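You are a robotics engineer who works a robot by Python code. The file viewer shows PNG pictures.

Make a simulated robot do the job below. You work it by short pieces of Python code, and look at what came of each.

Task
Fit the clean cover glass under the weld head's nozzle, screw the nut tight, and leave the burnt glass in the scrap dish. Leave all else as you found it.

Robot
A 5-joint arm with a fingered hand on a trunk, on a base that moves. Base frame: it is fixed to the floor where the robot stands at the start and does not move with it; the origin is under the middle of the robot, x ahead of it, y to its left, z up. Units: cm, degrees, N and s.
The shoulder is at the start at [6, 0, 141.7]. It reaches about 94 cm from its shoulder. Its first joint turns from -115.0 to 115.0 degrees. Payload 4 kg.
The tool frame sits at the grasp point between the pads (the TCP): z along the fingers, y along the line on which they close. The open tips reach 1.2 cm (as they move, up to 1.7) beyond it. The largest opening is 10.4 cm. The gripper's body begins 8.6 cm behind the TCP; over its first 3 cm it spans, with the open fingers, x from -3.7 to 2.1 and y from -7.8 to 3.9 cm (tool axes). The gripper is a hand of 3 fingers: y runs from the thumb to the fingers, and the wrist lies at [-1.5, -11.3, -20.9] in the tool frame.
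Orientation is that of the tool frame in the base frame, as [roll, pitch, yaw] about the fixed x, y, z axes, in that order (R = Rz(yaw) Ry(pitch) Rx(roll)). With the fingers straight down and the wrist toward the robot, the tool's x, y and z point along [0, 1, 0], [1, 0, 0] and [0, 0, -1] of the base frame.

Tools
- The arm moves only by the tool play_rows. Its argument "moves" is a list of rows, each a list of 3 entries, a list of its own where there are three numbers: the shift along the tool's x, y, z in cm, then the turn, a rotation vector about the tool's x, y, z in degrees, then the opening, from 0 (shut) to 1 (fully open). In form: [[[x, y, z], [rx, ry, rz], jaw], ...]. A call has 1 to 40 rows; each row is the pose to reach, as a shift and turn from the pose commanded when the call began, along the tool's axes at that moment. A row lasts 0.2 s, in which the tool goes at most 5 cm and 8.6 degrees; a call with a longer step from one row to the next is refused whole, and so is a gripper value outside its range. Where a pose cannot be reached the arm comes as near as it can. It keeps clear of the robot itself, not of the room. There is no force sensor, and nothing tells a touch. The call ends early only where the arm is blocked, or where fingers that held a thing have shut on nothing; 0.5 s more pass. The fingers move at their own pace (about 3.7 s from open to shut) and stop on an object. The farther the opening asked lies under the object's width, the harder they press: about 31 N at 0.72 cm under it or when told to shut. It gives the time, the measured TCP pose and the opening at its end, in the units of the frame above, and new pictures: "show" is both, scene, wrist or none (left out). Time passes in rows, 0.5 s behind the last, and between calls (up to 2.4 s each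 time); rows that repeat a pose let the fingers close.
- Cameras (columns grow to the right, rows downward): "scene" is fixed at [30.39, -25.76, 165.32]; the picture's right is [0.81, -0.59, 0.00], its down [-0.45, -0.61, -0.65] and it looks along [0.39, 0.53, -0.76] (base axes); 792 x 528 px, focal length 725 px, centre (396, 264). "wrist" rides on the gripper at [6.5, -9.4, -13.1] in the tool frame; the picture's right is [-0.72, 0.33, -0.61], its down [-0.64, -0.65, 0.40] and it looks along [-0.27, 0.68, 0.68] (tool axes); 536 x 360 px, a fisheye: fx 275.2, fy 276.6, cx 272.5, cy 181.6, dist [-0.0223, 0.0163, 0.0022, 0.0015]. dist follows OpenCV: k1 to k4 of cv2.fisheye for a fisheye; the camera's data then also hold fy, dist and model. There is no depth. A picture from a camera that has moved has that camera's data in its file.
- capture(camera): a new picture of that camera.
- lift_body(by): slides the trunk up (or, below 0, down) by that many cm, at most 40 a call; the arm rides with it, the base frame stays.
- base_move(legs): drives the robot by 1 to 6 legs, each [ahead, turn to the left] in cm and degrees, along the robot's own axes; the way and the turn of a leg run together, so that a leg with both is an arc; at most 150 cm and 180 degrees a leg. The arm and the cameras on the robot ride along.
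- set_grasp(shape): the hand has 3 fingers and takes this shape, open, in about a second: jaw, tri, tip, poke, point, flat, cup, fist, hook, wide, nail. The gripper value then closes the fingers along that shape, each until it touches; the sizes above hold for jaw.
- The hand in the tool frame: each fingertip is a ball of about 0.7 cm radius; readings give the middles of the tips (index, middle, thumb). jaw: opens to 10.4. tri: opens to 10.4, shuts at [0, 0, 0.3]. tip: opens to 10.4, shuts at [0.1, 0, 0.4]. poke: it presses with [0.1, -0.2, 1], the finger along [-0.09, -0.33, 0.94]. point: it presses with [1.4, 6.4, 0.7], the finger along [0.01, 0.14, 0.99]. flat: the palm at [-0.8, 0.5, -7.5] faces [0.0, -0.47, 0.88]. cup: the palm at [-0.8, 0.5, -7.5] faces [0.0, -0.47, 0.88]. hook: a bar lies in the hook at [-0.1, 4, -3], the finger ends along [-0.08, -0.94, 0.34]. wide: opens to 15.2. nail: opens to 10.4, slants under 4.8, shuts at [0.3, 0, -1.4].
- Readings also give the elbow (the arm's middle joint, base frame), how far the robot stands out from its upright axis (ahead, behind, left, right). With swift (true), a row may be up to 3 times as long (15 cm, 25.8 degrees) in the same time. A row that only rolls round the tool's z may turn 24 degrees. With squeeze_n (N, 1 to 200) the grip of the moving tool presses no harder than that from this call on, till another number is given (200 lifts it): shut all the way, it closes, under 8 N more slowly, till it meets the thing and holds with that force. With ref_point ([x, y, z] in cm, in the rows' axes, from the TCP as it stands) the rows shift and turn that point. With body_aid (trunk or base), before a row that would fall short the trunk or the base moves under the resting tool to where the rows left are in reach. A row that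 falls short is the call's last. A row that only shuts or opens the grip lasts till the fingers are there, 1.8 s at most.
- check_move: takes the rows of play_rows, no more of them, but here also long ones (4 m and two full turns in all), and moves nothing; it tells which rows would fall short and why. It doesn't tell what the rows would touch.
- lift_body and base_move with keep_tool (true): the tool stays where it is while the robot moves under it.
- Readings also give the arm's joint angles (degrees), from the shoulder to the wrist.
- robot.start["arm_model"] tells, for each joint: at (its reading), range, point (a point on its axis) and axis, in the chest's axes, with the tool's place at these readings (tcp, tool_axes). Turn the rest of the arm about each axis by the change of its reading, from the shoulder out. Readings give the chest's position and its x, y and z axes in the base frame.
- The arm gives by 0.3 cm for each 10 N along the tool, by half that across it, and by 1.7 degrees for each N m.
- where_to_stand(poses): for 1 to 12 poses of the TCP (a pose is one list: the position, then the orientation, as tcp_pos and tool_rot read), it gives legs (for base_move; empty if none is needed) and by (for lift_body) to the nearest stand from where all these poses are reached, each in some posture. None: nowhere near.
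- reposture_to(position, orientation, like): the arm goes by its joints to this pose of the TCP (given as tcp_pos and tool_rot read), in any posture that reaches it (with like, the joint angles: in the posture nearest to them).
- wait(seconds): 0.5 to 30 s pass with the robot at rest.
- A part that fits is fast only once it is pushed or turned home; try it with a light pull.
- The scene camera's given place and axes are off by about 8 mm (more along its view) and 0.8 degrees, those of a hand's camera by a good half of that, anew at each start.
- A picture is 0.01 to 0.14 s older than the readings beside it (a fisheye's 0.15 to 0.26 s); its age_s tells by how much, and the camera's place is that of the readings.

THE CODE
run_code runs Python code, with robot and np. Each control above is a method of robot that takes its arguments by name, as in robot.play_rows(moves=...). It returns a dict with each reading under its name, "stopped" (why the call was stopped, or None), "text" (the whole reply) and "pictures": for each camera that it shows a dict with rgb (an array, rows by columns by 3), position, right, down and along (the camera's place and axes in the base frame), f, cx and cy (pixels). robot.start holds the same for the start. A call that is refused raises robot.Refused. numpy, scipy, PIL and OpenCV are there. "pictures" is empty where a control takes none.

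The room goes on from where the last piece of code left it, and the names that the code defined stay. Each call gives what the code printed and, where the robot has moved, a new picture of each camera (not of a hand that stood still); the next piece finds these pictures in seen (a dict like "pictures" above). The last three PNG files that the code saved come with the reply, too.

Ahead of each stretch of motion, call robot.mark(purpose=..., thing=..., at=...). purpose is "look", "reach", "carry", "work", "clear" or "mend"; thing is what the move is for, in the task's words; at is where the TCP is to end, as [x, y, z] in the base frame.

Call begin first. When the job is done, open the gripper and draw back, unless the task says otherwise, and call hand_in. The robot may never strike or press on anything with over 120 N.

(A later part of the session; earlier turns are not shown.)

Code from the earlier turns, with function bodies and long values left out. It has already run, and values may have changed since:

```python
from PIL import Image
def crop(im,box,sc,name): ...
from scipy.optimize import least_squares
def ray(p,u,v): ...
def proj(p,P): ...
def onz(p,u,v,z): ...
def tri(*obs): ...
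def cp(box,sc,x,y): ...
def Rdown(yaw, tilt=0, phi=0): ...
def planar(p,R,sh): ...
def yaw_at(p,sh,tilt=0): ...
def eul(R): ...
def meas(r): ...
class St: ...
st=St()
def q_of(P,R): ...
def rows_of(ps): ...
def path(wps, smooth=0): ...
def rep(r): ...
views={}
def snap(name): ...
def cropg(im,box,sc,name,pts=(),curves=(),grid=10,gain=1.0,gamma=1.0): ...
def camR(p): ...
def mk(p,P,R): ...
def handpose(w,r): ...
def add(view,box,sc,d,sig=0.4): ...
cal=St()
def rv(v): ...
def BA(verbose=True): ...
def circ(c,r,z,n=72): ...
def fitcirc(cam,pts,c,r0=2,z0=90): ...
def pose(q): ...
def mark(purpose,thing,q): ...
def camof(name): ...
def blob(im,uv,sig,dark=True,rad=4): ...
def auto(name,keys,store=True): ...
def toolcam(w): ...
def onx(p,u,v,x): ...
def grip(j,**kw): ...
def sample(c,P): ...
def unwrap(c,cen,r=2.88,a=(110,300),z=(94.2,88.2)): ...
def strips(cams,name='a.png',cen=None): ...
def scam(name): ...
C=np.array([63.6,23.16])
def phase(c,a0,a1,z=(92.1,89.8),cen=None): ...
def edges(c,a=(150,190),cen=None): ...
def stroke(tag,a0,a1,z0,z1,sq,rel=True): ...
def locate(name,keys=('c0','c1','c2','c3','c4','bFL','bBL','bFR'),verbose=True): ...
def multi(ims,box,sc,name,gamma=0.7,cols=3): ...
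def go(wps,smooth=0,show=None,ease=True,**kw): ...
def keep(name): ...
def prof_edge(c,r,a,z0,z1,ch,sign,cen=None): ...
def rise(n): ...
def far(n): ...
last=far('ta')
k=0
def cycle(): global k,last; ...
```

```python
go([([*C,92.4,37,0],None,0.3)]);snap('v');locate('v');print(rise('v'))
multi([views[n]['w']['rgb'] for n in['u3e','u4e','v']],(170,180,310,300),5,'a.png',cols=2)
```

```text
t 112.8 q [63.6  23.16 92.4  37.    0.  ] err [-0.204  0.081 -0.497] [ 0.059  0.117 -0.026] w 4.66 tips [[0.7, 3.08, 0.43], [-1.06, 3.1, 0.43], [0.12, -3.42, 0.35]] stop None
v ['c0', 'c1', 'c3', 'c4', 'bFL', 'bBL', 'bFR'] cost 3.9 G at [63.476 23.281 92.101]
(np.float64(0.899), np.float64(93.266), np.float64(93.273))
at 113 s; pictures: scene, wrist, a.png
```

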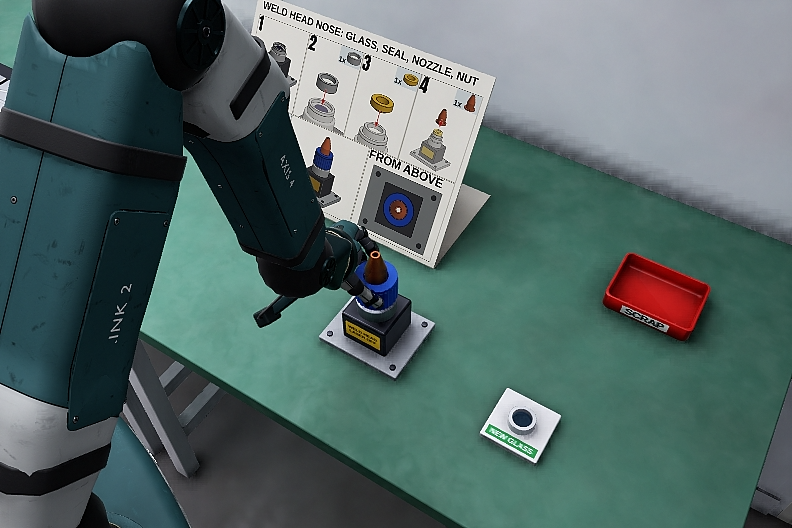

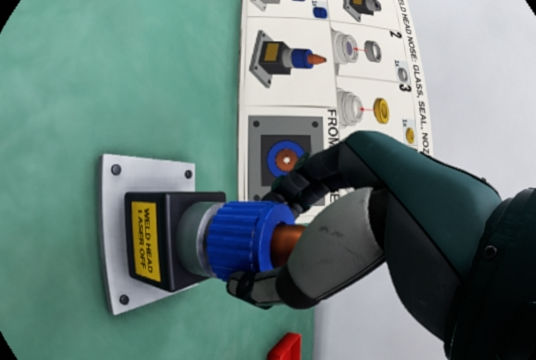

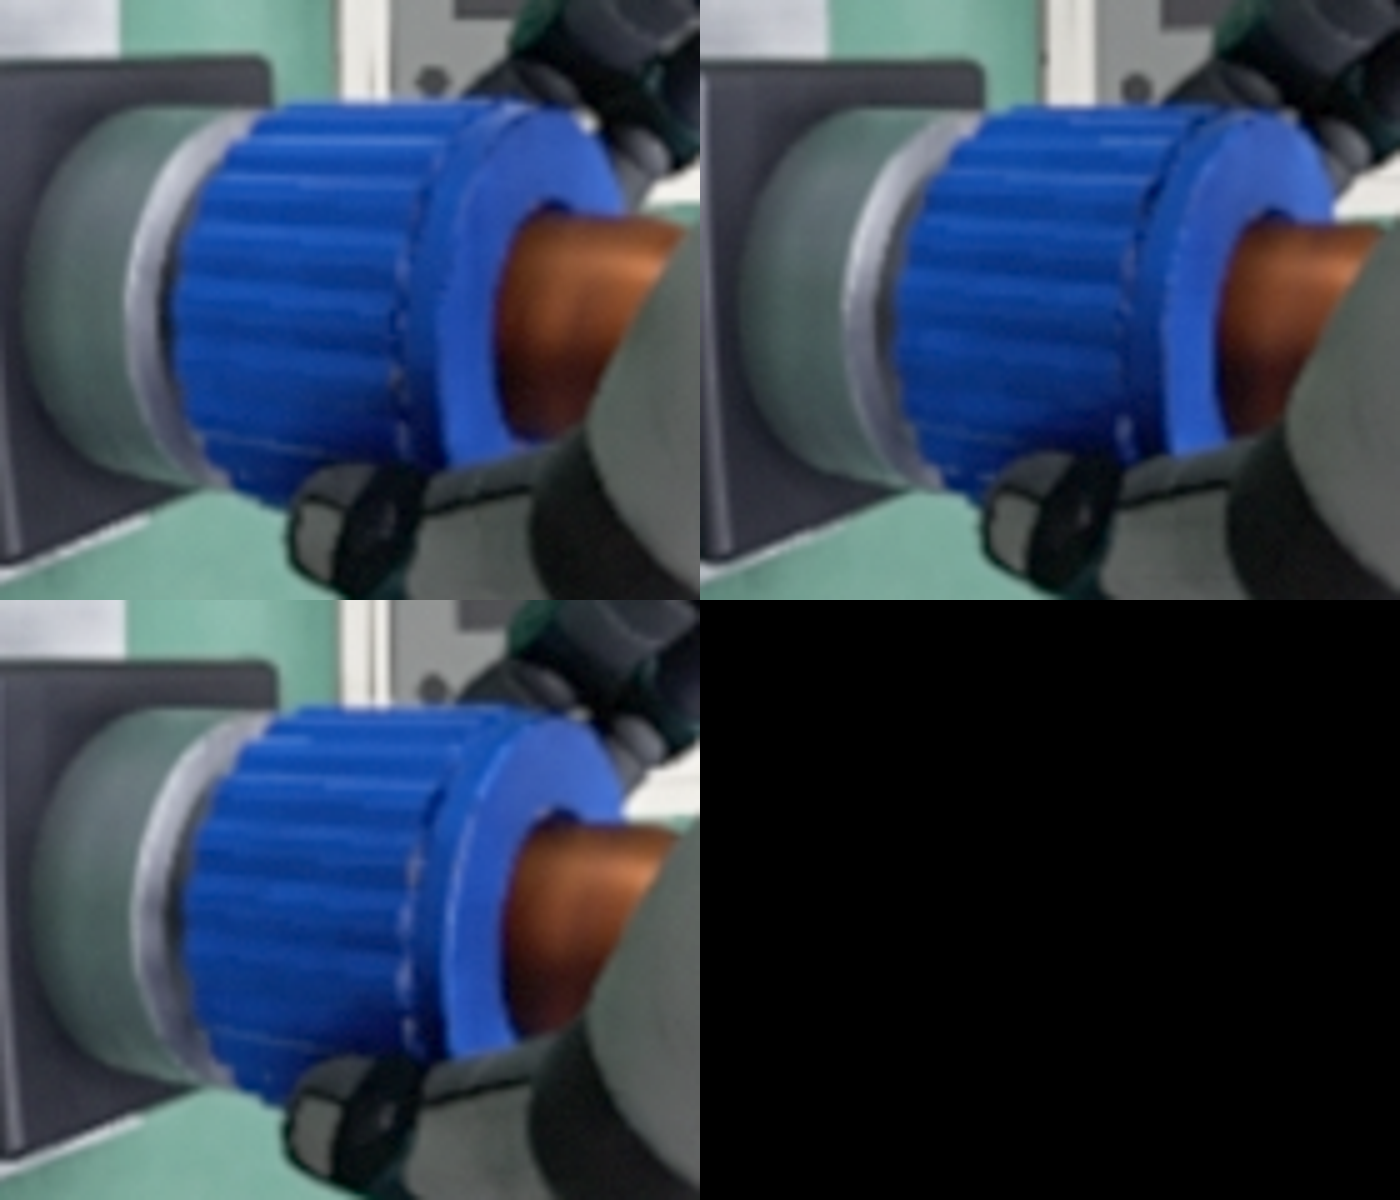

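```python
def cycle(z=91.5):
    global last,k
    k+=1
    grip(0.64);snap(f'u{k}r');locate(f'u{k}r',verbose=False);print('released',rise(f'u{k}r'),phase(views[f'u{k}r']['cam'],135,205))
    stroke(f'u{k}',-35,0,z,z+0.25,12,rel=False);h=far(f'u{k}a');print('mid',h,rise(f'u{k}a'))
    if abs(h-last)>0.06: return False
    go([([*C,z+0.55,37,0],None,2,7.5)]);snap(f'u{k}e');locate(f'u{k}e');h=far(f'u{k}e');print('end',h,rise(f'u{k}e'))
    ok=0.012<h-last<0.055;last=h;return ok
for _ in range(3):
    if not cycle(): break
```

```text
t 114.1 q [63.6  23.16 92.4  37.    0.  ] err [-0.104  0.091  0.013] [ 0.291 -0.    -0.076] w 6.9 tips [[0.66, 4.03, 0.44], [-1.12, 4.1, 0.38], [0.07, -4.22, 0.21]] stop None
released (np.float64(0.907), np.float64(93.264), np.float64(93.287)) (5.0, 7.8)
t 117.2 q [ 63.6   23.16  91.5  -35.     0.  ] err [-0.083  0.038  0.022] [ 0.254 -0.128 -0.174] w 6.94 tips [[0.66, 4.03, 0.44], [-1.12, 4.1, 0.38], [0.07, -4.22, 0.21]] stop None
t 118.8 q [ 63.6   23.16  91.5  -35.     0.  ] err [-0.033  0.058 -0.028] [ 0.142 -0.199 -0.222] w 4.94 tips [[0.66, 2.99, 0.45], [-1.15, 3.07, 0.41], [0.07, -3.34, 0.32]] stop None
t 120.7 q [63.6  23.16 91.75  0.    0.  ] err [-0.087  0.042 -0.16 ] [ 0.356 -0.271 -0.227] w 4.75 tips [[0.66, 2.99, 0.45], [-1.15, 3.07, 0.41], [0.1, -3.31, 0.34]] stop None
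u5a ['c0', 'c1', 'c2', 'c3', 'c4', 'bFL', 'bBL'] cost 3.0 G at [63.542 23.24  91.652]
mid 93.23630484888173 (np.float64(0.837), np.float64(93.236), np.float64(93.428))
t 122.8 q [63.6  23.16 92.05 37.    0.  ] err [-0.184  0.051 -0.147] [0.026 0.246 0.124] w 4.74 tips [[0.67, 3.06, 0.42], [-1.15, 3.07, 0.41], [0.13, -3.4, 0.27]] stop None
u5e ['c0', 'c1', 'c3', 'c4', 'bFL', 'bBL', 'bFR'] cost 10.7 G at [63.526 23.328 92.041]
end 93.28613216522471 (np.float64(0.917), np.float64(93.286), np.float64(93.336))
t 123.9 q [63.6  23.16 92.05 37.    0.  ] err [0.226 0.021 0.143] [ 0.014  0.028 -0.026] w 6.9 tips [[0.55, 4.13, 0.42], [-1.12, 4.14, 0.4], [-0.1, -4.2, 0.32]] stop None
released (np.float64(0.914), np.float64(93.278), np.float64(93.331)) (11.3, 9.1)
t 127.3 q [ 63.6   23.16  91.5  -35.     0.  ] err [-0.043 -0.022  0.102] [ 0.057 -0.097 -0.074] w 6.82 tips [[0.57, 3.98, 0.41], [-1.12, 4.14, 0.4], [0.0, -4.09, 0.35]] stop None
t 128.7 q [ 63.6   23.16  91.5  -35.     0.  ] err [-0.013 -0.012  0.052] [-0.055 -0.169  0.078] w 4.93 tips [[0.59, 3.03, 0.42], [-1.08, 3.14, 0.45], [-0.02, -3.41, 0.19]] stop None
t 130.4 q [63.6  23.16 91.75  0.    0.  ] err [ 0.043  0.012 -0.05 ] [ 0.491 -0.094 -0.327] w 4.78 tips [[0.59, 3.03, 0.42], [-1.2, 3.03, 0.36], [-0.02, -3.41, 0.19]] stop None
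u6a ['c0', 'c1', 'c2', 'c3', 'c4', 'bFL', 'bBL'] cost 14.0 G at [63.589 23.23  91.725]
mid 93.27355118485374 (np.float64(0.849), np.float64(93.274), np.float64(93.432))
t 132.5 q [63.6  23.16 92.05 37.    0.  ] err [ 0.026  0.121 -0.067] [ 0.137  0.078 -0.176] w 4.78 tips [[0.51, 3.11, 0.42], [-1.06, 2.97, 0.42], [0.13, -3.39, 0.27]] stop None
u6e ['c0', 'c1', 'c3', 'c4', 'bFL', 'bBL', 'bFR'] cost 14.5 G at [63.662 23.329 91.966]
end 93.32597853546083 (np.float64(0.928), np.float64(93.326), np.float64(93.361))
t 133.6 q [63.6  23.16 92.05 37.    0.  ] err [0.106 0.151 0.003] [ 0.046 -0.1   -0.276] w 6.61 tips [[0.49, 4.02, 0.49], [-1.12, 4.14, 0.35], [-0.01, -4.13, 0.29]] stop None
released (np.float64(0.94), np.float64(93.324), np.float64(93.362)) (6.5, 8.5)
t 136.7 q [ 63.6   23.16  91.5  -35.     0.  ] err [ 0.037 -0.052 -0.078] [ 0.043 -0.184 -0.122] w 6.58 tips [[0.49, 4.02, 0.49], [-1.12, 4.14, 0.35], [-0.02, -4.07, 0.35]] stop None
t 138.1 q [ 63.6   23.16  91.5  -35.     0.  ] err [ 0.017 -0.072 -0.088] [-0.056 -0.169 -0.122] w 4.94 tips [[0.56, 3.16, 0.34], [-1.07, 3.12, 0.38], [0.02, -3.46, 0.22]] stop None
t 140.0 q [63.6  23.16 91.75  0.    0.  ] err [ 0.063  0.102 -0.12 ] [ 0.224 -0.002 -0.326] w 4.86 tips [[0.55, 3.02, 0.41], [-1.07, 3.12, 0.38], [0.02, -3.43, 0.29]] stop None
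u7a ['c0', 'c1', 'c2', 'c3', 'c4', 'bFL', 'bBL'] cost 1.6 G at [63.57  23.271 91.736]
mid 93.30451115880217 (np.float64(0.91), np.float64(93.305), np.float64(93.407))
t 142.3 q [63.6  23.16 92.05 37.    0.  ] err [ 0.126  0.091 -0.037] [ 0.169 -0.05  -0.226] w 4.82 tips [[0.55, 3.02, 0.41], [-1.13, 2.98, 0.39], [0.13, -3.48, 0.25]] stop None
u7e ['c0', 'c1', 'c3', 'c4', 'bFL', 'bBL', 'bFR'] cost 2.8 G at [63.686 23.285 92.075]
end 93.34676453069746 (np.float64(0.971), np.float64(93.347), np.float64(93.378))
at 142 s; pictures: scene, wrist
```

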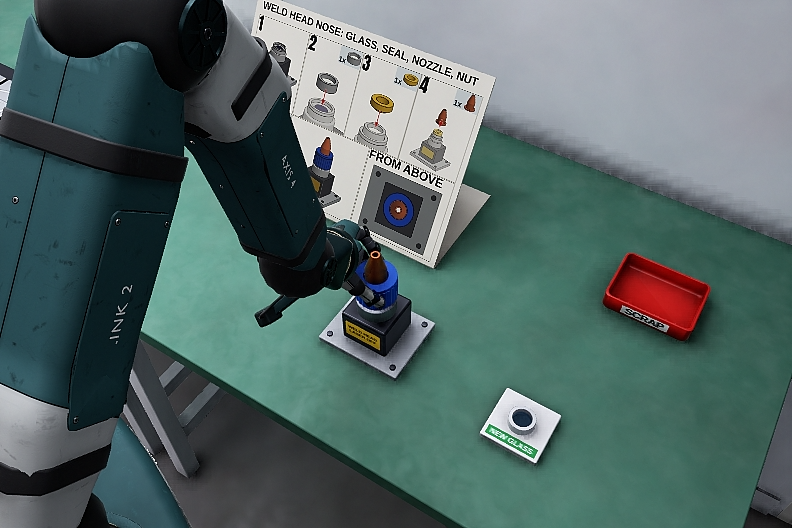

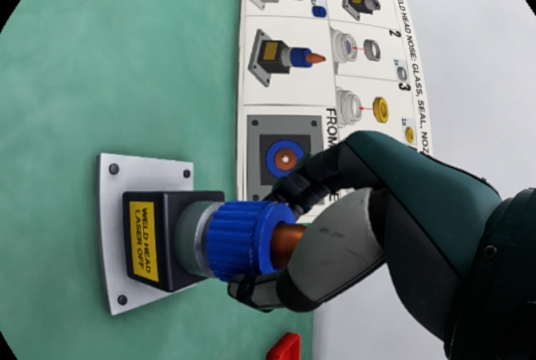

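```python
def cycle(z=91.45,a=41):
    global last,k
    k+=1
    grip(0.64);snap(f'u{k}r');locate(f'u{k}r',verbose=False);print('released',rise(f'u{k}r'),phase(views[f'u{k}r']['cam'],135,205))
    stroke(f'u{k}',-a,0,z,z+0.25,12,rel=False);h=far(f'u{k}a');print('mid',h,rise(f'u{k}a'))
    if abs(h-last)>0.06: return False
    go([([*C,z+0.5,a,0],None,2,8)]);snap(f'u{k}e');locate(f'u{k}e');h=far(f'u{k}e');print('end',h,rise(f'u{k}e'))
    ok=0.012<h-last<0.06;last=h;return ok
for _ in range(3):
    if not cycle(): break
```

```text
t 143.4 q [63.6  23.16 92.05 37.    0.  ] err [-0.034 -0.049 -0.017] [ 0.246 -0.09  -0.176] w 6.56 tips [[0.61, 4.02, 0.38], [-1.16, 4.0, 0.35], [-0.01, -4.24, 0.35]] stop None
released (np.float64(0.985), np.float64(93.334), np.float64(93.377)) (14.0, 7.2)
t 147.1 q [ 63.6   23.16  91.45 -41.     0.  ] err [0.064 0.091 0.191] [ 0.201 -0.136 -0.085] w 6.59 tips [[0.61, 4.02, 0.38], [-1.16, 4.0, 0.35], [0.03, -4.07, 0.27]] stop None
t 148.4 q [ 63.6   23.16  91.45 -41.     0.  ] err [0.064 0.101 0.171] [ 0.104 -0.11   0.015] w 4.95 tips [[0.54, 3.27, 0.35], [-1.09, 3.19, 0.41], [0.02, -3.31, 0.3]] stop None
t 150.9 q [63.6  23.16 91.7   0.    0.  ] err [-0.017 -0.018 -0.12 ] [ 0.044 -0.09   0.074] w 4.72 tips [[0.61, 3.11, 0.33], [-1.13, 3.18, 0.4], [0.09, -3.27, 0.25]] stop None
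u8a ['c0', 'c1', 'c2', 'c3', 'c4', 'bFL', 'bBL'] cost 11.4 G at [63.55  23.312 91.691]
mid 93.34324937018596 (np.float64(0.942), np.float64(93.343), np.float64(93.352))
t 153.0 q [63.6  23.16 91.95 41.    0.  ] err [-0.13   0.061 -0.114] [-0.114  0.153  0.06 ] w 4.73 tips [[0.61, 3.11, 0.33], [-1.13, 3.18, 0.4], [0.03, -3.25, 0.28]] stop None
u8e ['c1', 'c4', 'bFL', 'bBL', 'bFR'] cost 12.5 G at [63.453 23.379 91.894]
end 93.37640940706935 (np.float64(1.012), np.float64(93.376), np.float64(93.44))
t 154.1 q [63.6  23.16 91.95 41.    0.  ] err [-0.01   0.051 -0.054] [ 0.15  -0.066  0.089] w 6.79 tips [[0.62, 4.14, 0.4], [-1.08, 3.98, 0.4], [0.02, -4.19, 0.26]] stop None
released (np.float64(1.03), np.float64(93.374), np.float64(93.436)) (14.8, 8.4)
t 158.0 q [ 63.6   23.16  91.45 -41.     0.  ] err [-0.046  0.021 -0.059] [-0.089 -0.06   0.215] w 6.78 tips [[0.62, 4.14, 0.4], [-1.08, 3.98, 0.4], [0.04, -4.01, 0.2]] stop None
t 159.4 q [ 63.6   23.16  91.45 -41.     0.  ] err [-0.046  0.001 -0.079] [-0.089 -0.06   0.215] w 4.98 tips [[0.58, 3.08, 0.44], [-1.1, 3.0, 0.4], [-0.1, -3.35, 0.34]] stop None
t 161.9 q [63.6  23.16 91.7   0.    0.  ] err [0.143 0.072 0.05 ] [ 0.224 -0.002 -0.326] w 4.73 tips [[0.65, 3.01, 0.47], [-1.25, 2.98, 0.38], [-0.09, -3.4, 0.31]] stop None
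u9a ['c0', 'c1', 'c2', 'c3', 'c4', 'bFL', 'bBL'] cost 6.7 G at [63.63  23.249 91.796]
mid 93.391054395614 (np.float64(0.954), np.float64(93.391), np.float64(93.375))
t 164.0 q [63.6  23.16 91.95 41.    0.  ] err [-0.01  -0.049  0.206] [ 0.262 -0.223  0.003] w 4.76 tips [[0.72, 3.14, 0.37], [-1.12, 3.03, 0.42], [0.06, -3.48, 0.26]] stop None
u9e ['c0', 'c1', 'c4', 'bFL', 'bBL', 'bFR'] cost 3.7 G at [63.641 23.295 92.085]
end 93.3904116647617 (np.float64(1.054), np.float64(93.39), np.float64(93.918))
t 165.2 q [63.6  23.16 91.95 41.    0.  ] err [ 0.1   -0.009  0.086] [ 0.186 -0.191 -0.054] w 6.76 tips [[0.68, 4.17, 0.46], [-1.13, 4.15, 0.43], [0.03, -4.23, 0.34]] stop None
released (np.float64(1.017), np.float64(93.374), np.float64(93.607)) (0.4, 9.2)
t 169.2 q [ 63.6   23.16  91.45 -41.     0.  ] err [-0.046  0.031 -0.129] [ 0.18  -0.214 -0.145] w 6.7 tips [[0.68, 4.17, 0.46], [-1.13, 4.15, 0.43], [-0.02, -4.06, 0.3]] stop None
t 170.7 q [ 63.6   23.16  91.45 -41.     0.  ] err [-0.016  0.011 -0.149] [ 0.18  -0.214 -0.145] w 4.94 tips [[0.58, 3.17, 0.35], [-1.06, 3.17, 0.37], [0.0, -3.37, 0.23]] stop None
t 173.2 q [63.6  23.16 91.7   0.    0.  ] err [-0.027  0.132  0.14 ] [ 0.312 -0.181 -0.126] w 4.81 tips [[0.64, 3.1, 0.36], [-1.15, 3.08, 0.42], [0.0, -3.37, 0.23]] stop None
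u10a ['c0', 'c1', 'c2', 'c3', 'c4', 'bFL', 'bBL'] cost 12.1 G at [63.479 23.324 91.816]
mid 93.44285319787136 (np.float64(0.953), np.float64(93.443), np.float64(93.944))
t 175.3 q [63.6  23.16 91.95 41.    0.  ] err [-0.01  -0.089  0.116] [ 0.072 -0.251 -0.111] w 4.79 tips [[0.67, 3.16, 0.39], [-1.15, 2.94, 0.47], [0.16, -3.32, 0.32]] stop None
u10e ['c0', 'c1', 'c4', 'bFL', 'bBL', 'bFR'] cost 4.2 G at [63.641 23.198 92.07 ]
end 93.24910953044761 (np.float64(1.106), np.float64(93.249), np.float64(93.488))
at 175 s; pictures: scene, wrist
```

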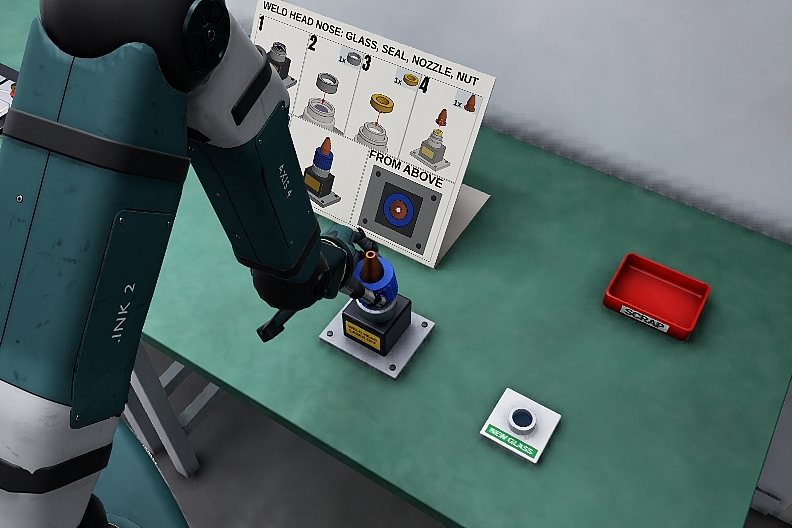

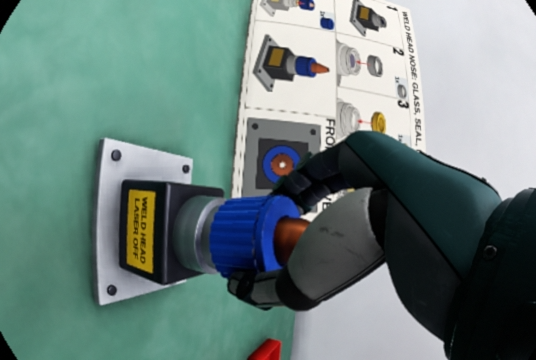

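```python
ns=['u9r','u9a','u9e','u10r','u10a','u10e']
multi([views[n]['w']['rgb'] for n in ns],(170,175,320,305),3,'a.png')
multi([views[n]['s']['rgb'] for n in ns],(345,240,410,330),6,'b.png')
for n in ns: print(n,blob(views[n]['s']['rgb'],proj(cal.S,cal.X['tip']),1.8,rad=6)[0])
```

```text
u9r [374.848 254.096]
u9a [379.197 258.088]
u9e [373.306 253.658]
u10r [373.268 253.672]
u10a [378.291 258.439]
u10e [370.146 253.95 ]
at 175 s; pictures: a.png, b.png
```

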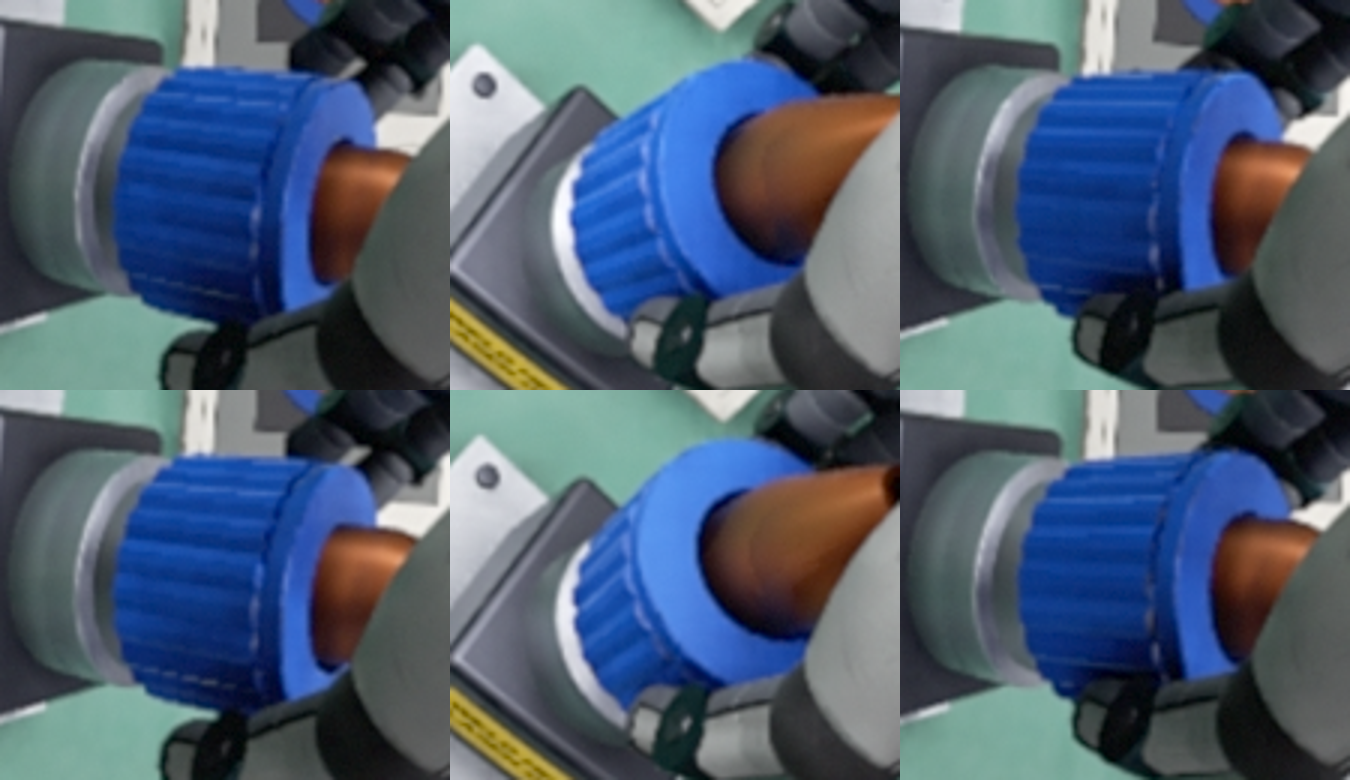

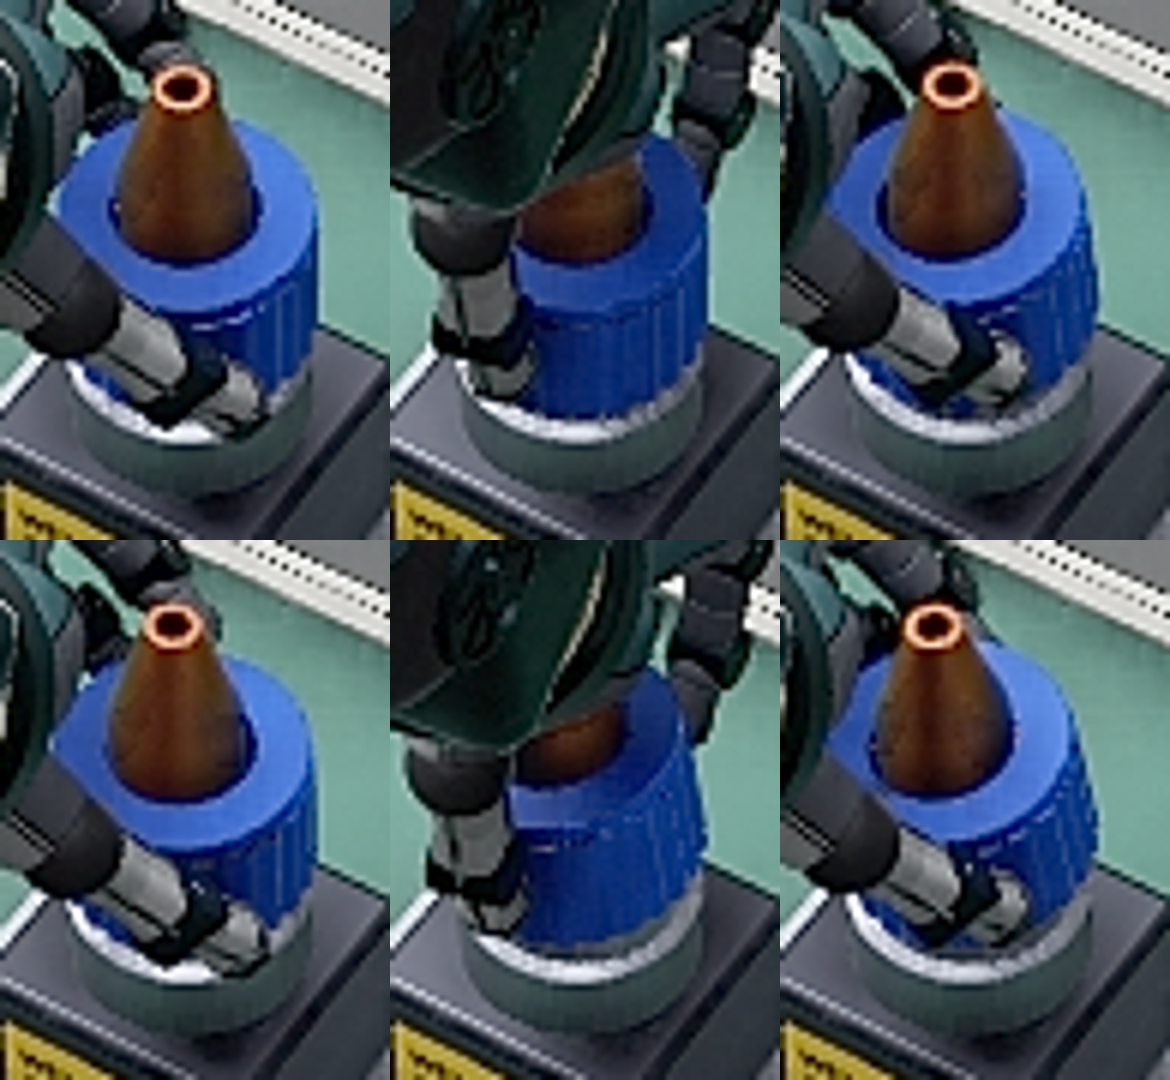

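```python
def contour_pts(F,thr,roi=None):
    # subpixel level crossings of F
    G_=F-thr;P=[]
    j,i=np.nonzero(G_[:,:-1]*G_[:,1:]<0);P.append(np.c_[i+G_[j,i]/(G_[j,i]-G_[j,i+1]),j])
    j,i=np.nonzero(G_[:-1]*G_[1:]<0);P.append(np.c_[i,j+G_[j,i]/(G_[j,i]-G_[j+1,i])])
    return np.vstack(P)
def rays(p,uv):
    x=(uv[:,0]-p['cx'])/p['f'];y=(uv[:,1]-p['cy'])/p.get('fy',p['f'])
    if p.get('model')=='fisheye':
        td=np.hypot(x,y);t=td.copy();k_=p['dist']
        for _ in range(15): t=td/(1+k_[0]*t**2+k_[1]*t**4+k_[2]*t**6+k_[3]*t**8)
        d=np.c_[x/td*np.sin(t),y/td*np.sin(t),np.cos(t)]
    else: d=np.c_[x,y,np.ones(len(x))]
    d=d@np.array([p['right'],p['down'],p['along']]);return d/np.linalg.norm(d,axis=1)[:,None]
def blueF(im):
    a=im.astype(float);return (a[...,2]-np.maximum(a[...,0],a[...,1]))
def sil(o,D,cen,ax,r,h):
    t0=(cen-o)@D.T;T=t0[:,None]+np.linspace(-3.5,3.5,141)[None]
    X=o+D[:,None]*T[...,None]-cen;a=X@ax;rr=np.sqrt(np.maximum((X**2).sum(-1)-a*a,0))
    q1=rr-r+0.1;q2=np.abs(a)-h/2+0.1
    return (np.hypot(np.maximum(q1,0),np.maximum(q2,0))+np.minimum(np.maximum(q1,q2),0)-0.1).min(1)
def axis_of(x):
    a=np.array([np.tan(np.radians(x[0])),np.tan(np.radians(x[1])),1]);return a/np.linalg.norm(a)
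def ring(cen,ax,r,dz,n=72):
    e1=np.cross(ax,[0,1,0]);e1/=np.linalg.norm(e1);e2=np.cross(ax,e1);t=np.linspace(0,2*np.pi,n,endpoint=False)
    return cen+ax*dz+r*(np.cos(t)[:,None]*e1+np.sin(t)[:,None]*e2)
def fitcyl(cams,x0,r,h,F=blueF,thr=28,free=False,draw=None):
    data=[]
    for c in cams:
        uv=contour_pts(F(c['rgb']),thr);D=rays(c,uv);m=np.linalg.norm(np.cross(x0[:3]-c['position'],D),axis=1)<r+2;data.append((c,uv[m],D[m]))
    x=np.r_[x0,r,h].astype(float)
    for tol in(0.6,0.3,0.15,0.1):
        ms=[np.abs(sil(c['position'],D,x[:3],axis_of(x[3:5]),x[5],x[6]))<tol for c,uv,D in data]
        def f(y):
            return np.concatenate([sil(c['position'],D[m],y[:3],axis_of(y[3:5]),y[5],y[6]) for (c,uv,D),m in zip(data,ms)]+[(y[5:]-[r,h])*(0.01 if free else 1)]*(1 if free else 1000))
        o=least_squares(f,x,loss='cauchy',f_scale=tol/3,x_scale=[1,1,1,20,20,1,1],diff_step=None);x=o.x
    if draw:
        L=[]
        for (c,uv,D),m in zip(data,ms):
            u,v=proj(c,x[:3]).astype(int);w,sc=(75,4) if 'model' in c else (37,8);u=np.clip(u,w,c['rgb'].shape[1]-w);v=np.clip(v,w,c['rgb'].shape[0]-w)
            cropg(c['rgb'],(u-w,v-w,u+w,v+w),sc,'/tmp/t.bmp',curves=[uv[m]]+[proj(c,ring(x[:3],axis_of(x[3:5]),x[5],s_*x[6]/2)) for s_ in(1,-1)],gamma=0.7);L.append(np.array(Image.open('/tmp/t.bmp'))[:592])
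        Image.fromarray(np.hstack(L)).save(draw)
    return x,[int(m.sum()) for m in ms]
for n in['a','g','u9r','u8a']: print(n,fitcyl([views[n]['cam'],scam(n if n!='a' else '0')],np.r_[C,91.4,0,0],2.87,3.7,free=True))
for n in['u9a','u9e','u10r','u10a','u10e']: print(n,fitcyl([views[n]['cam'],scam(n)],np.r_[C,91.6,0,0],2.87,3.7,free=True,draw='a.png'))
```

```text
a (array([63.599, 23.172, 91.067,  0.822,  0.826,  2.91 ,  3.845]), [173, 158])
g (array([63.63 , 23.266, 91.093, -0.012, -1.394,  2.894,  3.886]), [211, 82])
u9r (array([63.649, 23.277, 91.509, -0.191, -1.503,  2.897,  3.747]), [217, 88])
u8a (array([63.681, 23.291, 91.344, -2.218, -1.115,  2.88 ,  4.041]), [191, 79])
u9a (array([63.675, 23.284, 91.456, -2.845, -1.165,  2.903,  4.029]), [197, 81])
u9e (array([63.537, 23.374, 91.768, -5.459,  2.502,  2.908,  3.835]), [202, 78])
u10r (array([63.686, 23.367, 91.405, -0.144,  0.975,  2.894,  3.638]), [187, 102])
u10a (array([63.427, 23.447, 91.822, -5.844,  5.246,  2.959,  3.777]), [201, 71])
u10e (array([63.442, 23.407, 91.881, -9.776,  2.331,  2.9  ,  3.805]), [205, 81])
at 175 s; pictures: a.png
```

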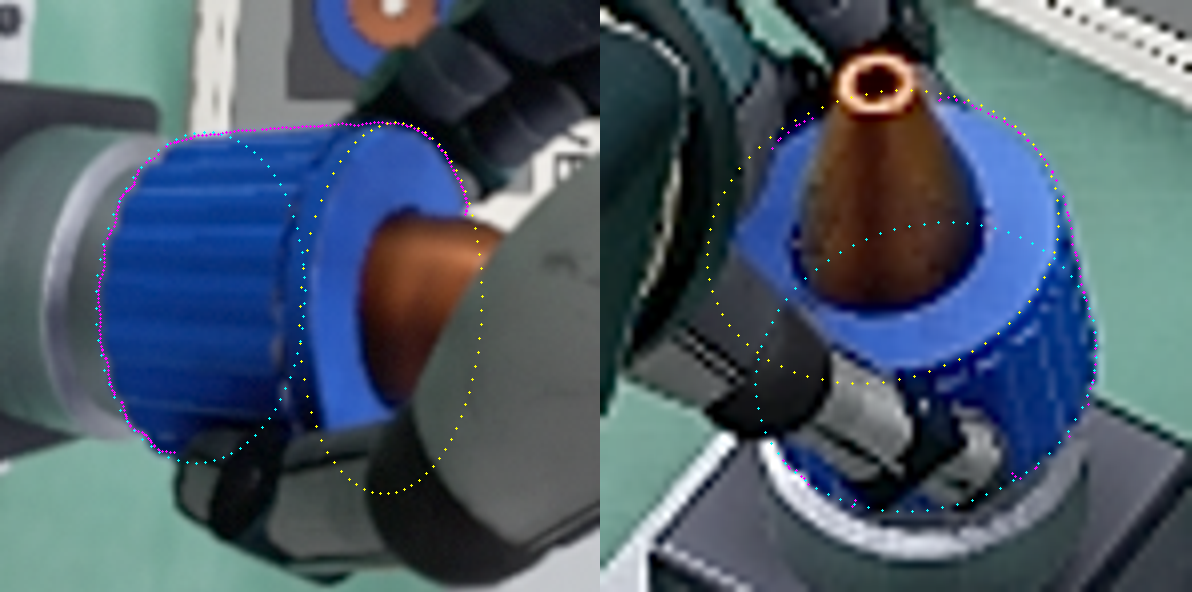

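```python
def solve_hand(cen,ax,tcen,tax=np.array([0,0,1.]),wt=1.0):
    # q that takes the held part (centre, axis) to the target, rigidly
    lc=st.R.T@(cen-st.P);la=st.R.T@ax
    def f(q):
        P,R=pose(q);return np.r_[P+R@lc-tcen,(R@la-tax)*10,(q[4]-st.q[4])*0.01*wt]
    return least_squares(f,st.q.copy()).x
CN=np.array([63.65,23.27])
q=solve_hand(np.array([63.442,23.407,91.881]),axis_of([-10.2,3.9]),np.r_[CN,92.3]);print(q)
q[4]=0
mark("carry","nut",q)
go([(q,None,0.3,4)]);snap('w');locate('w')
print(fitcyl([views['w']['cam'],scam('w')],np.r_[C,92.2,0,0],2.9,3.8,draw='a.png'),blob(views['w']['s']['rgb'],proj(cal.S,cal.X['tip']),1.8,rad=6)[0])
```

```text
[63.771 22.995 92.323 31.44  -0.381]
t 176.4 q [63.771 22.995 92.323 31.44   0.   ] err [-0.088  0.055 -0.036] [ 0.134 -0.299  0.215] w 4.78 tips [[0.67, 3.16, 0.39], [-1.07, 3.08, 0.39], [-0.07, -3.4, 0.31]] stop None
w ['c0', 'c1', 'c3', 'c4', 'bFL', 'bBL', 'bFR'] cost 19.8 G at [63.849 22.97  92.378]
(array([63.541, 23.139, 92.365, -2.327,  2.744,  2.9  ,  3.8  ]), [204, 105]) [372.919 253.92 ]
at 176 s; pictures: scene, wrist, a.png
```

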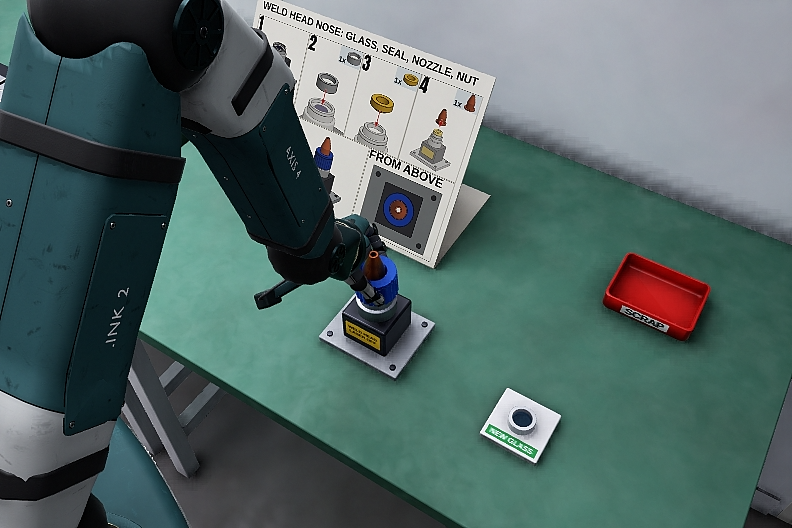

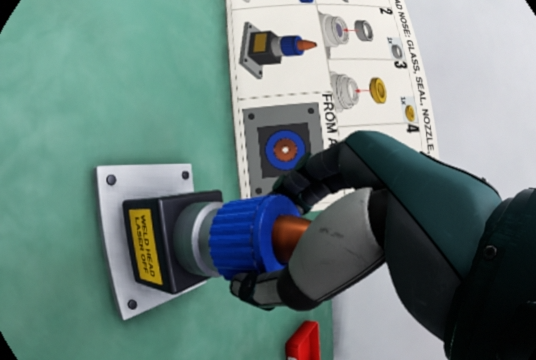

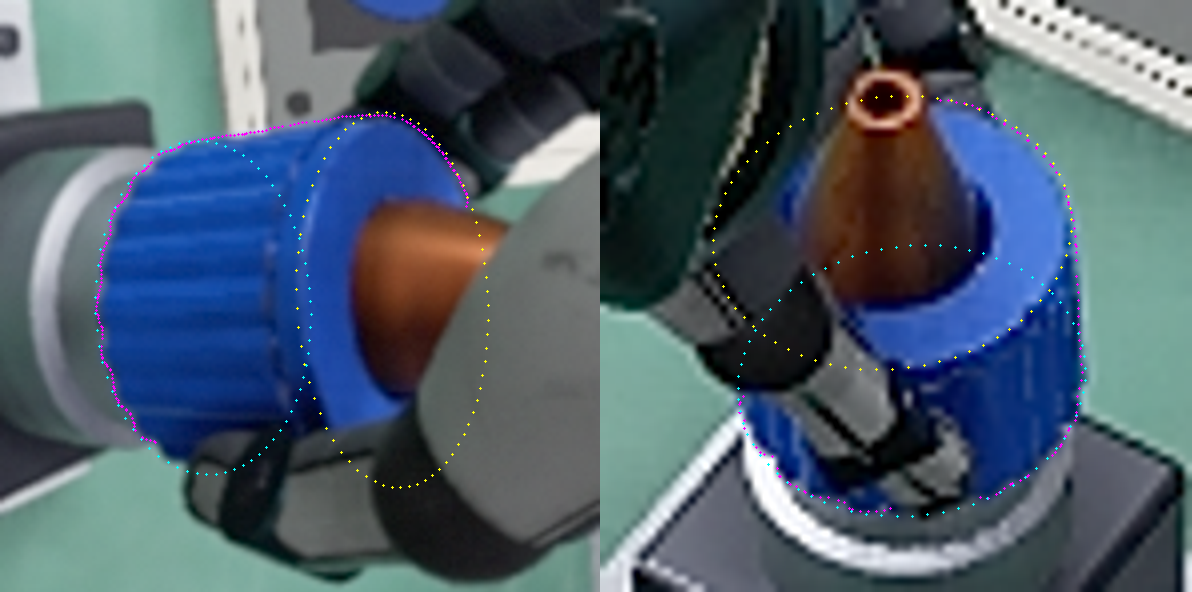

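```python
go([([63.84,23.07,92.8,28.5,0],None,0.4,2),([63.84,23.07,94.6,28.5,0],None,0.6)]);snap('x');locate('x')
print(fitcyl([views['x']['cam'],scam('x')],np.r_[C,94.6,0,0],2.9,3.8,draw='a.png'),blob(views['x']['s']['rgb'],proj(cal.S,cal.X['tip']),1.8,rad=6)[0])
```

```text
t 177.9 q [63.84 23.07 94.6  28.5   0.  ] err [-0.054  0.177 -0.034] [ 0.344 -0.16  -0.265] w 4.75 tips [[0.67, 3.16, 0.39], [-1.07, 3.08, 0.39], [0.06, -3.28, 0.32]] stop None
x ['c0', 'c1', 'c3', 'c4', 'bFL', 'bBL', 'bFR'] cost 2.9 G at [63.876 23.115 94.41 ]
(array([63.786, 23.311, 94.293, -2.33 ,  2.083,  2.9  ,  3.8  ]), [222, 129]) [381.255 253.243]
at 178 s; pictures: scene, wrist, a.png
```

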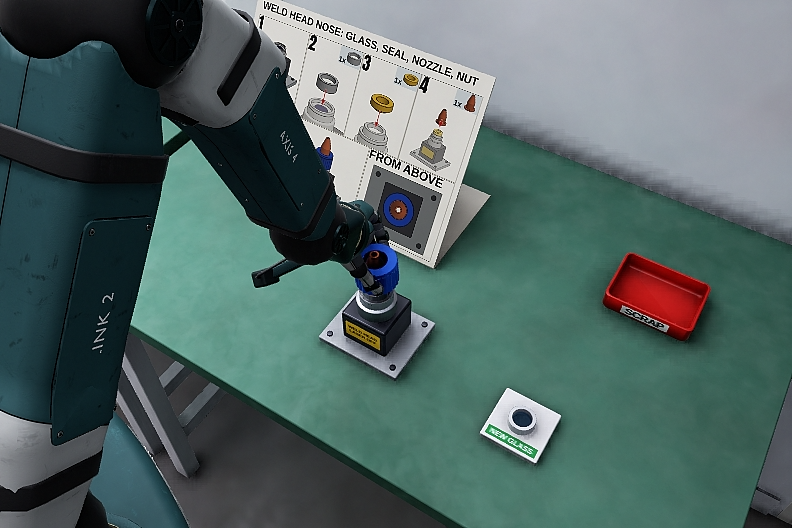

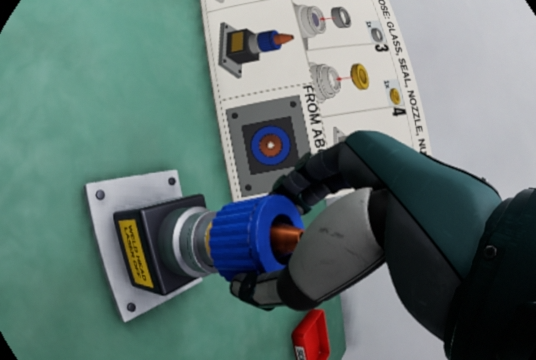

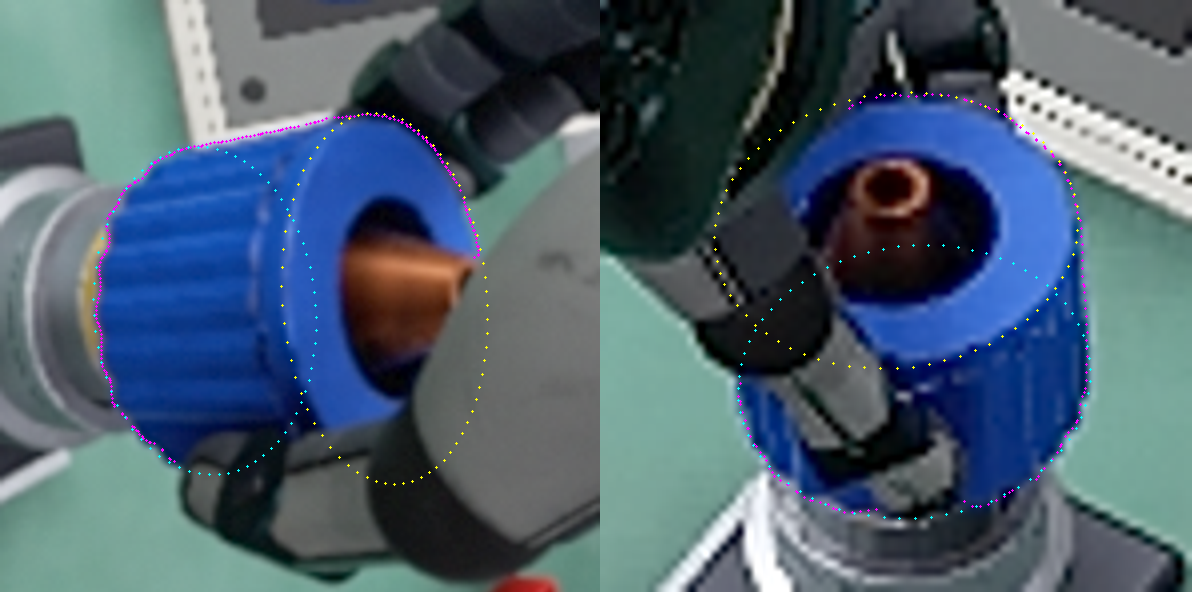

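```python
def seg(a,b,n=30): return a+(b-a)*np.linspace(0,1,n)[:,None]
c=views['u9r']['cam'];X=cal.X
cs=[proj(c,seg(X['pFL'],X['pFR'])-[0,0,d]) for d in(0,0.8)]
cropg(c['rgb'],(80,130,140,220),11,'a.png',curves=cs,gamma=0.7)
c=cal.S
cropg(c['rgb'],(315,325,440,390),9,'b.png',curves=[proj(c,np.vstack([seg(X['pFL'],X['pFR'],15),seg(X['pBR'],X['pFR'],15)])-[0,0,d]) for d in(0,0.8)],gamma=0.7)
c=cal.cams['1']
cropg(c['rgb'],(15,100,90,165),12,'c.png',curves=[proj(c,np.vstack([seg(X['gFL'],X['gFR'],15),seg(X['gBL'],X['gFL'],15)])-[0,0,d]) for d in(0,0.8)],gamma=0.7)
```

```text
at 178 s; pictures: a.png, b.png, c.png
```

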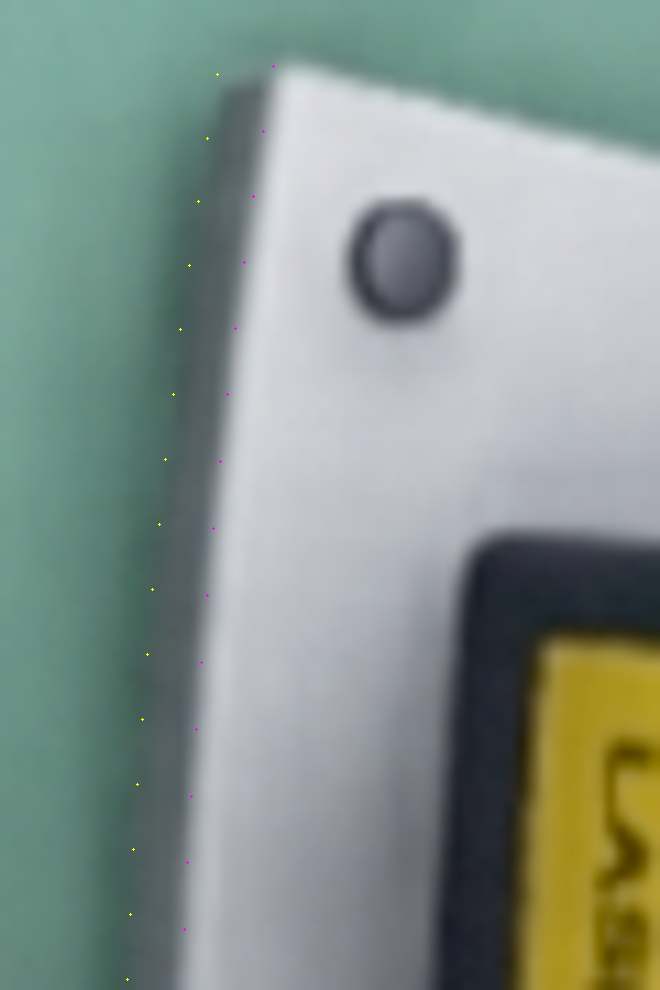

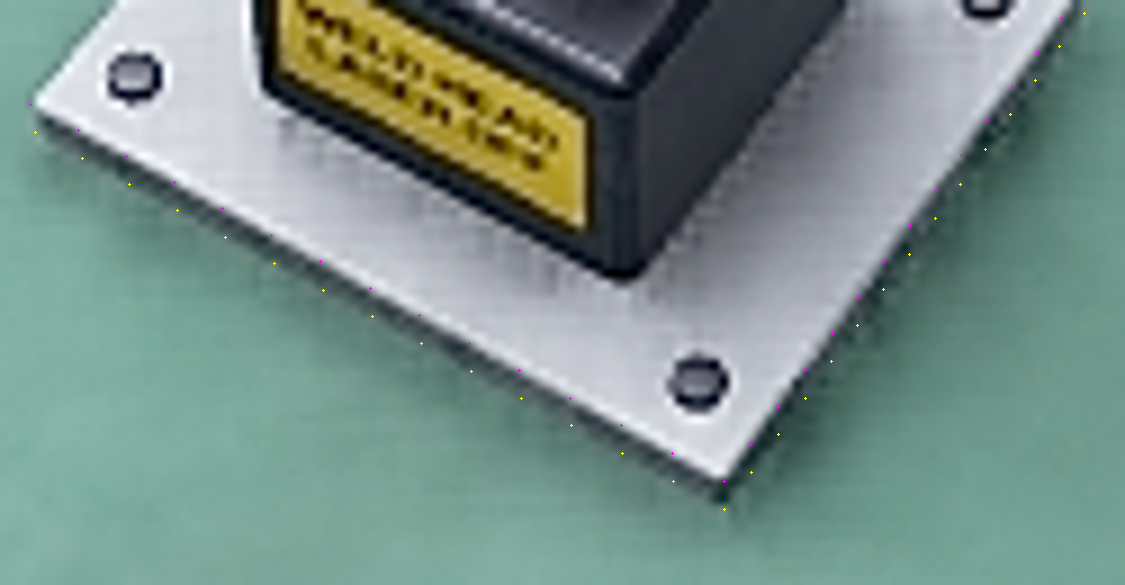

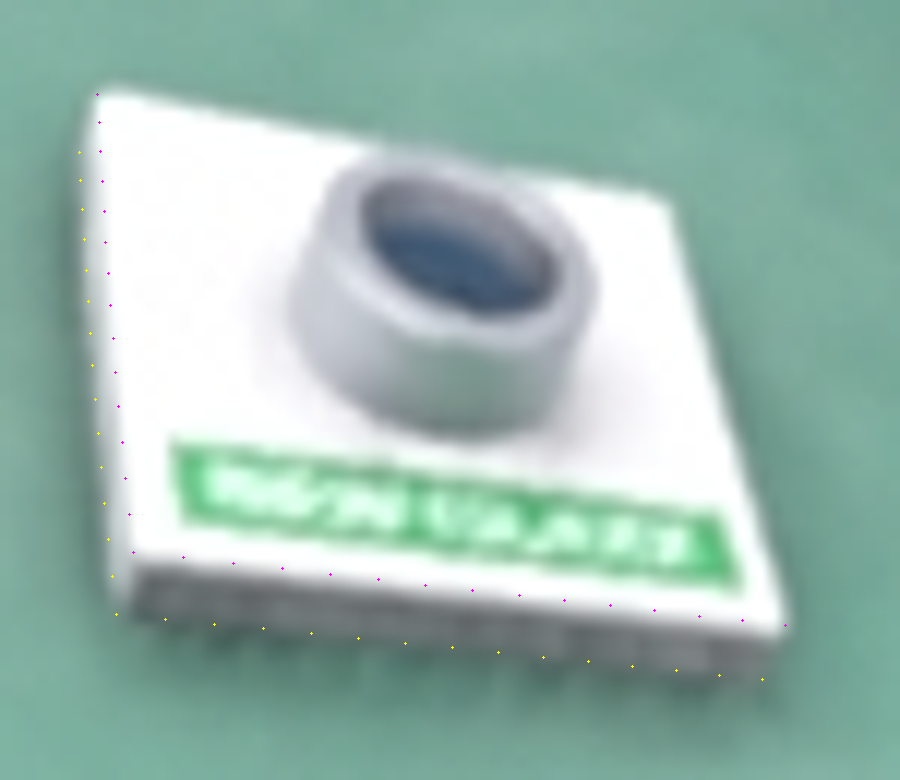

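```python
NUT=np.array([82.5,0.])
mark("carry","nut",[*NUT,82.3,27])
go([([63.8,23.05,96,28,0],None,0.8),([63.8,23.05,102,27,0],None,1.5),([70,16,101,27,0],None,3),([81,2,89,27,0],None,4),([*NUT,85.5,27,0],None,2.5),([*NUT,82.9,27,0],None,1.3)],smooth=1);snap('y')
views['y']['cam']=camof('y')
print(fitcyl([views['y']['cam'],scam('y')],np.r_[NUT,82.6,0,0],2.9,3.8,draw='a.png'))
cropg(views['y']['s']['rgb'],(345,240,410,330),10,'b.png',gamma=0.7)
```

```text
t 182.5 q [82.5  0.  82.9 27.   0. ] err [-0.092 -0.012  0.123] [ 0.07  -0.174 -0.03 ] w 4.76 tips [[0.67, 3.16, 0.39], [-1.07, 3.08, 0.39], [0.06, -3.28, 0.32]] stop None
(array([82.116,  0.267, 83.275,  3.226,  1.96 ,  2.899,  3.8  ]), [214, 72])
at 182 s; pictures: scene, wrist, a.png, b.png
```

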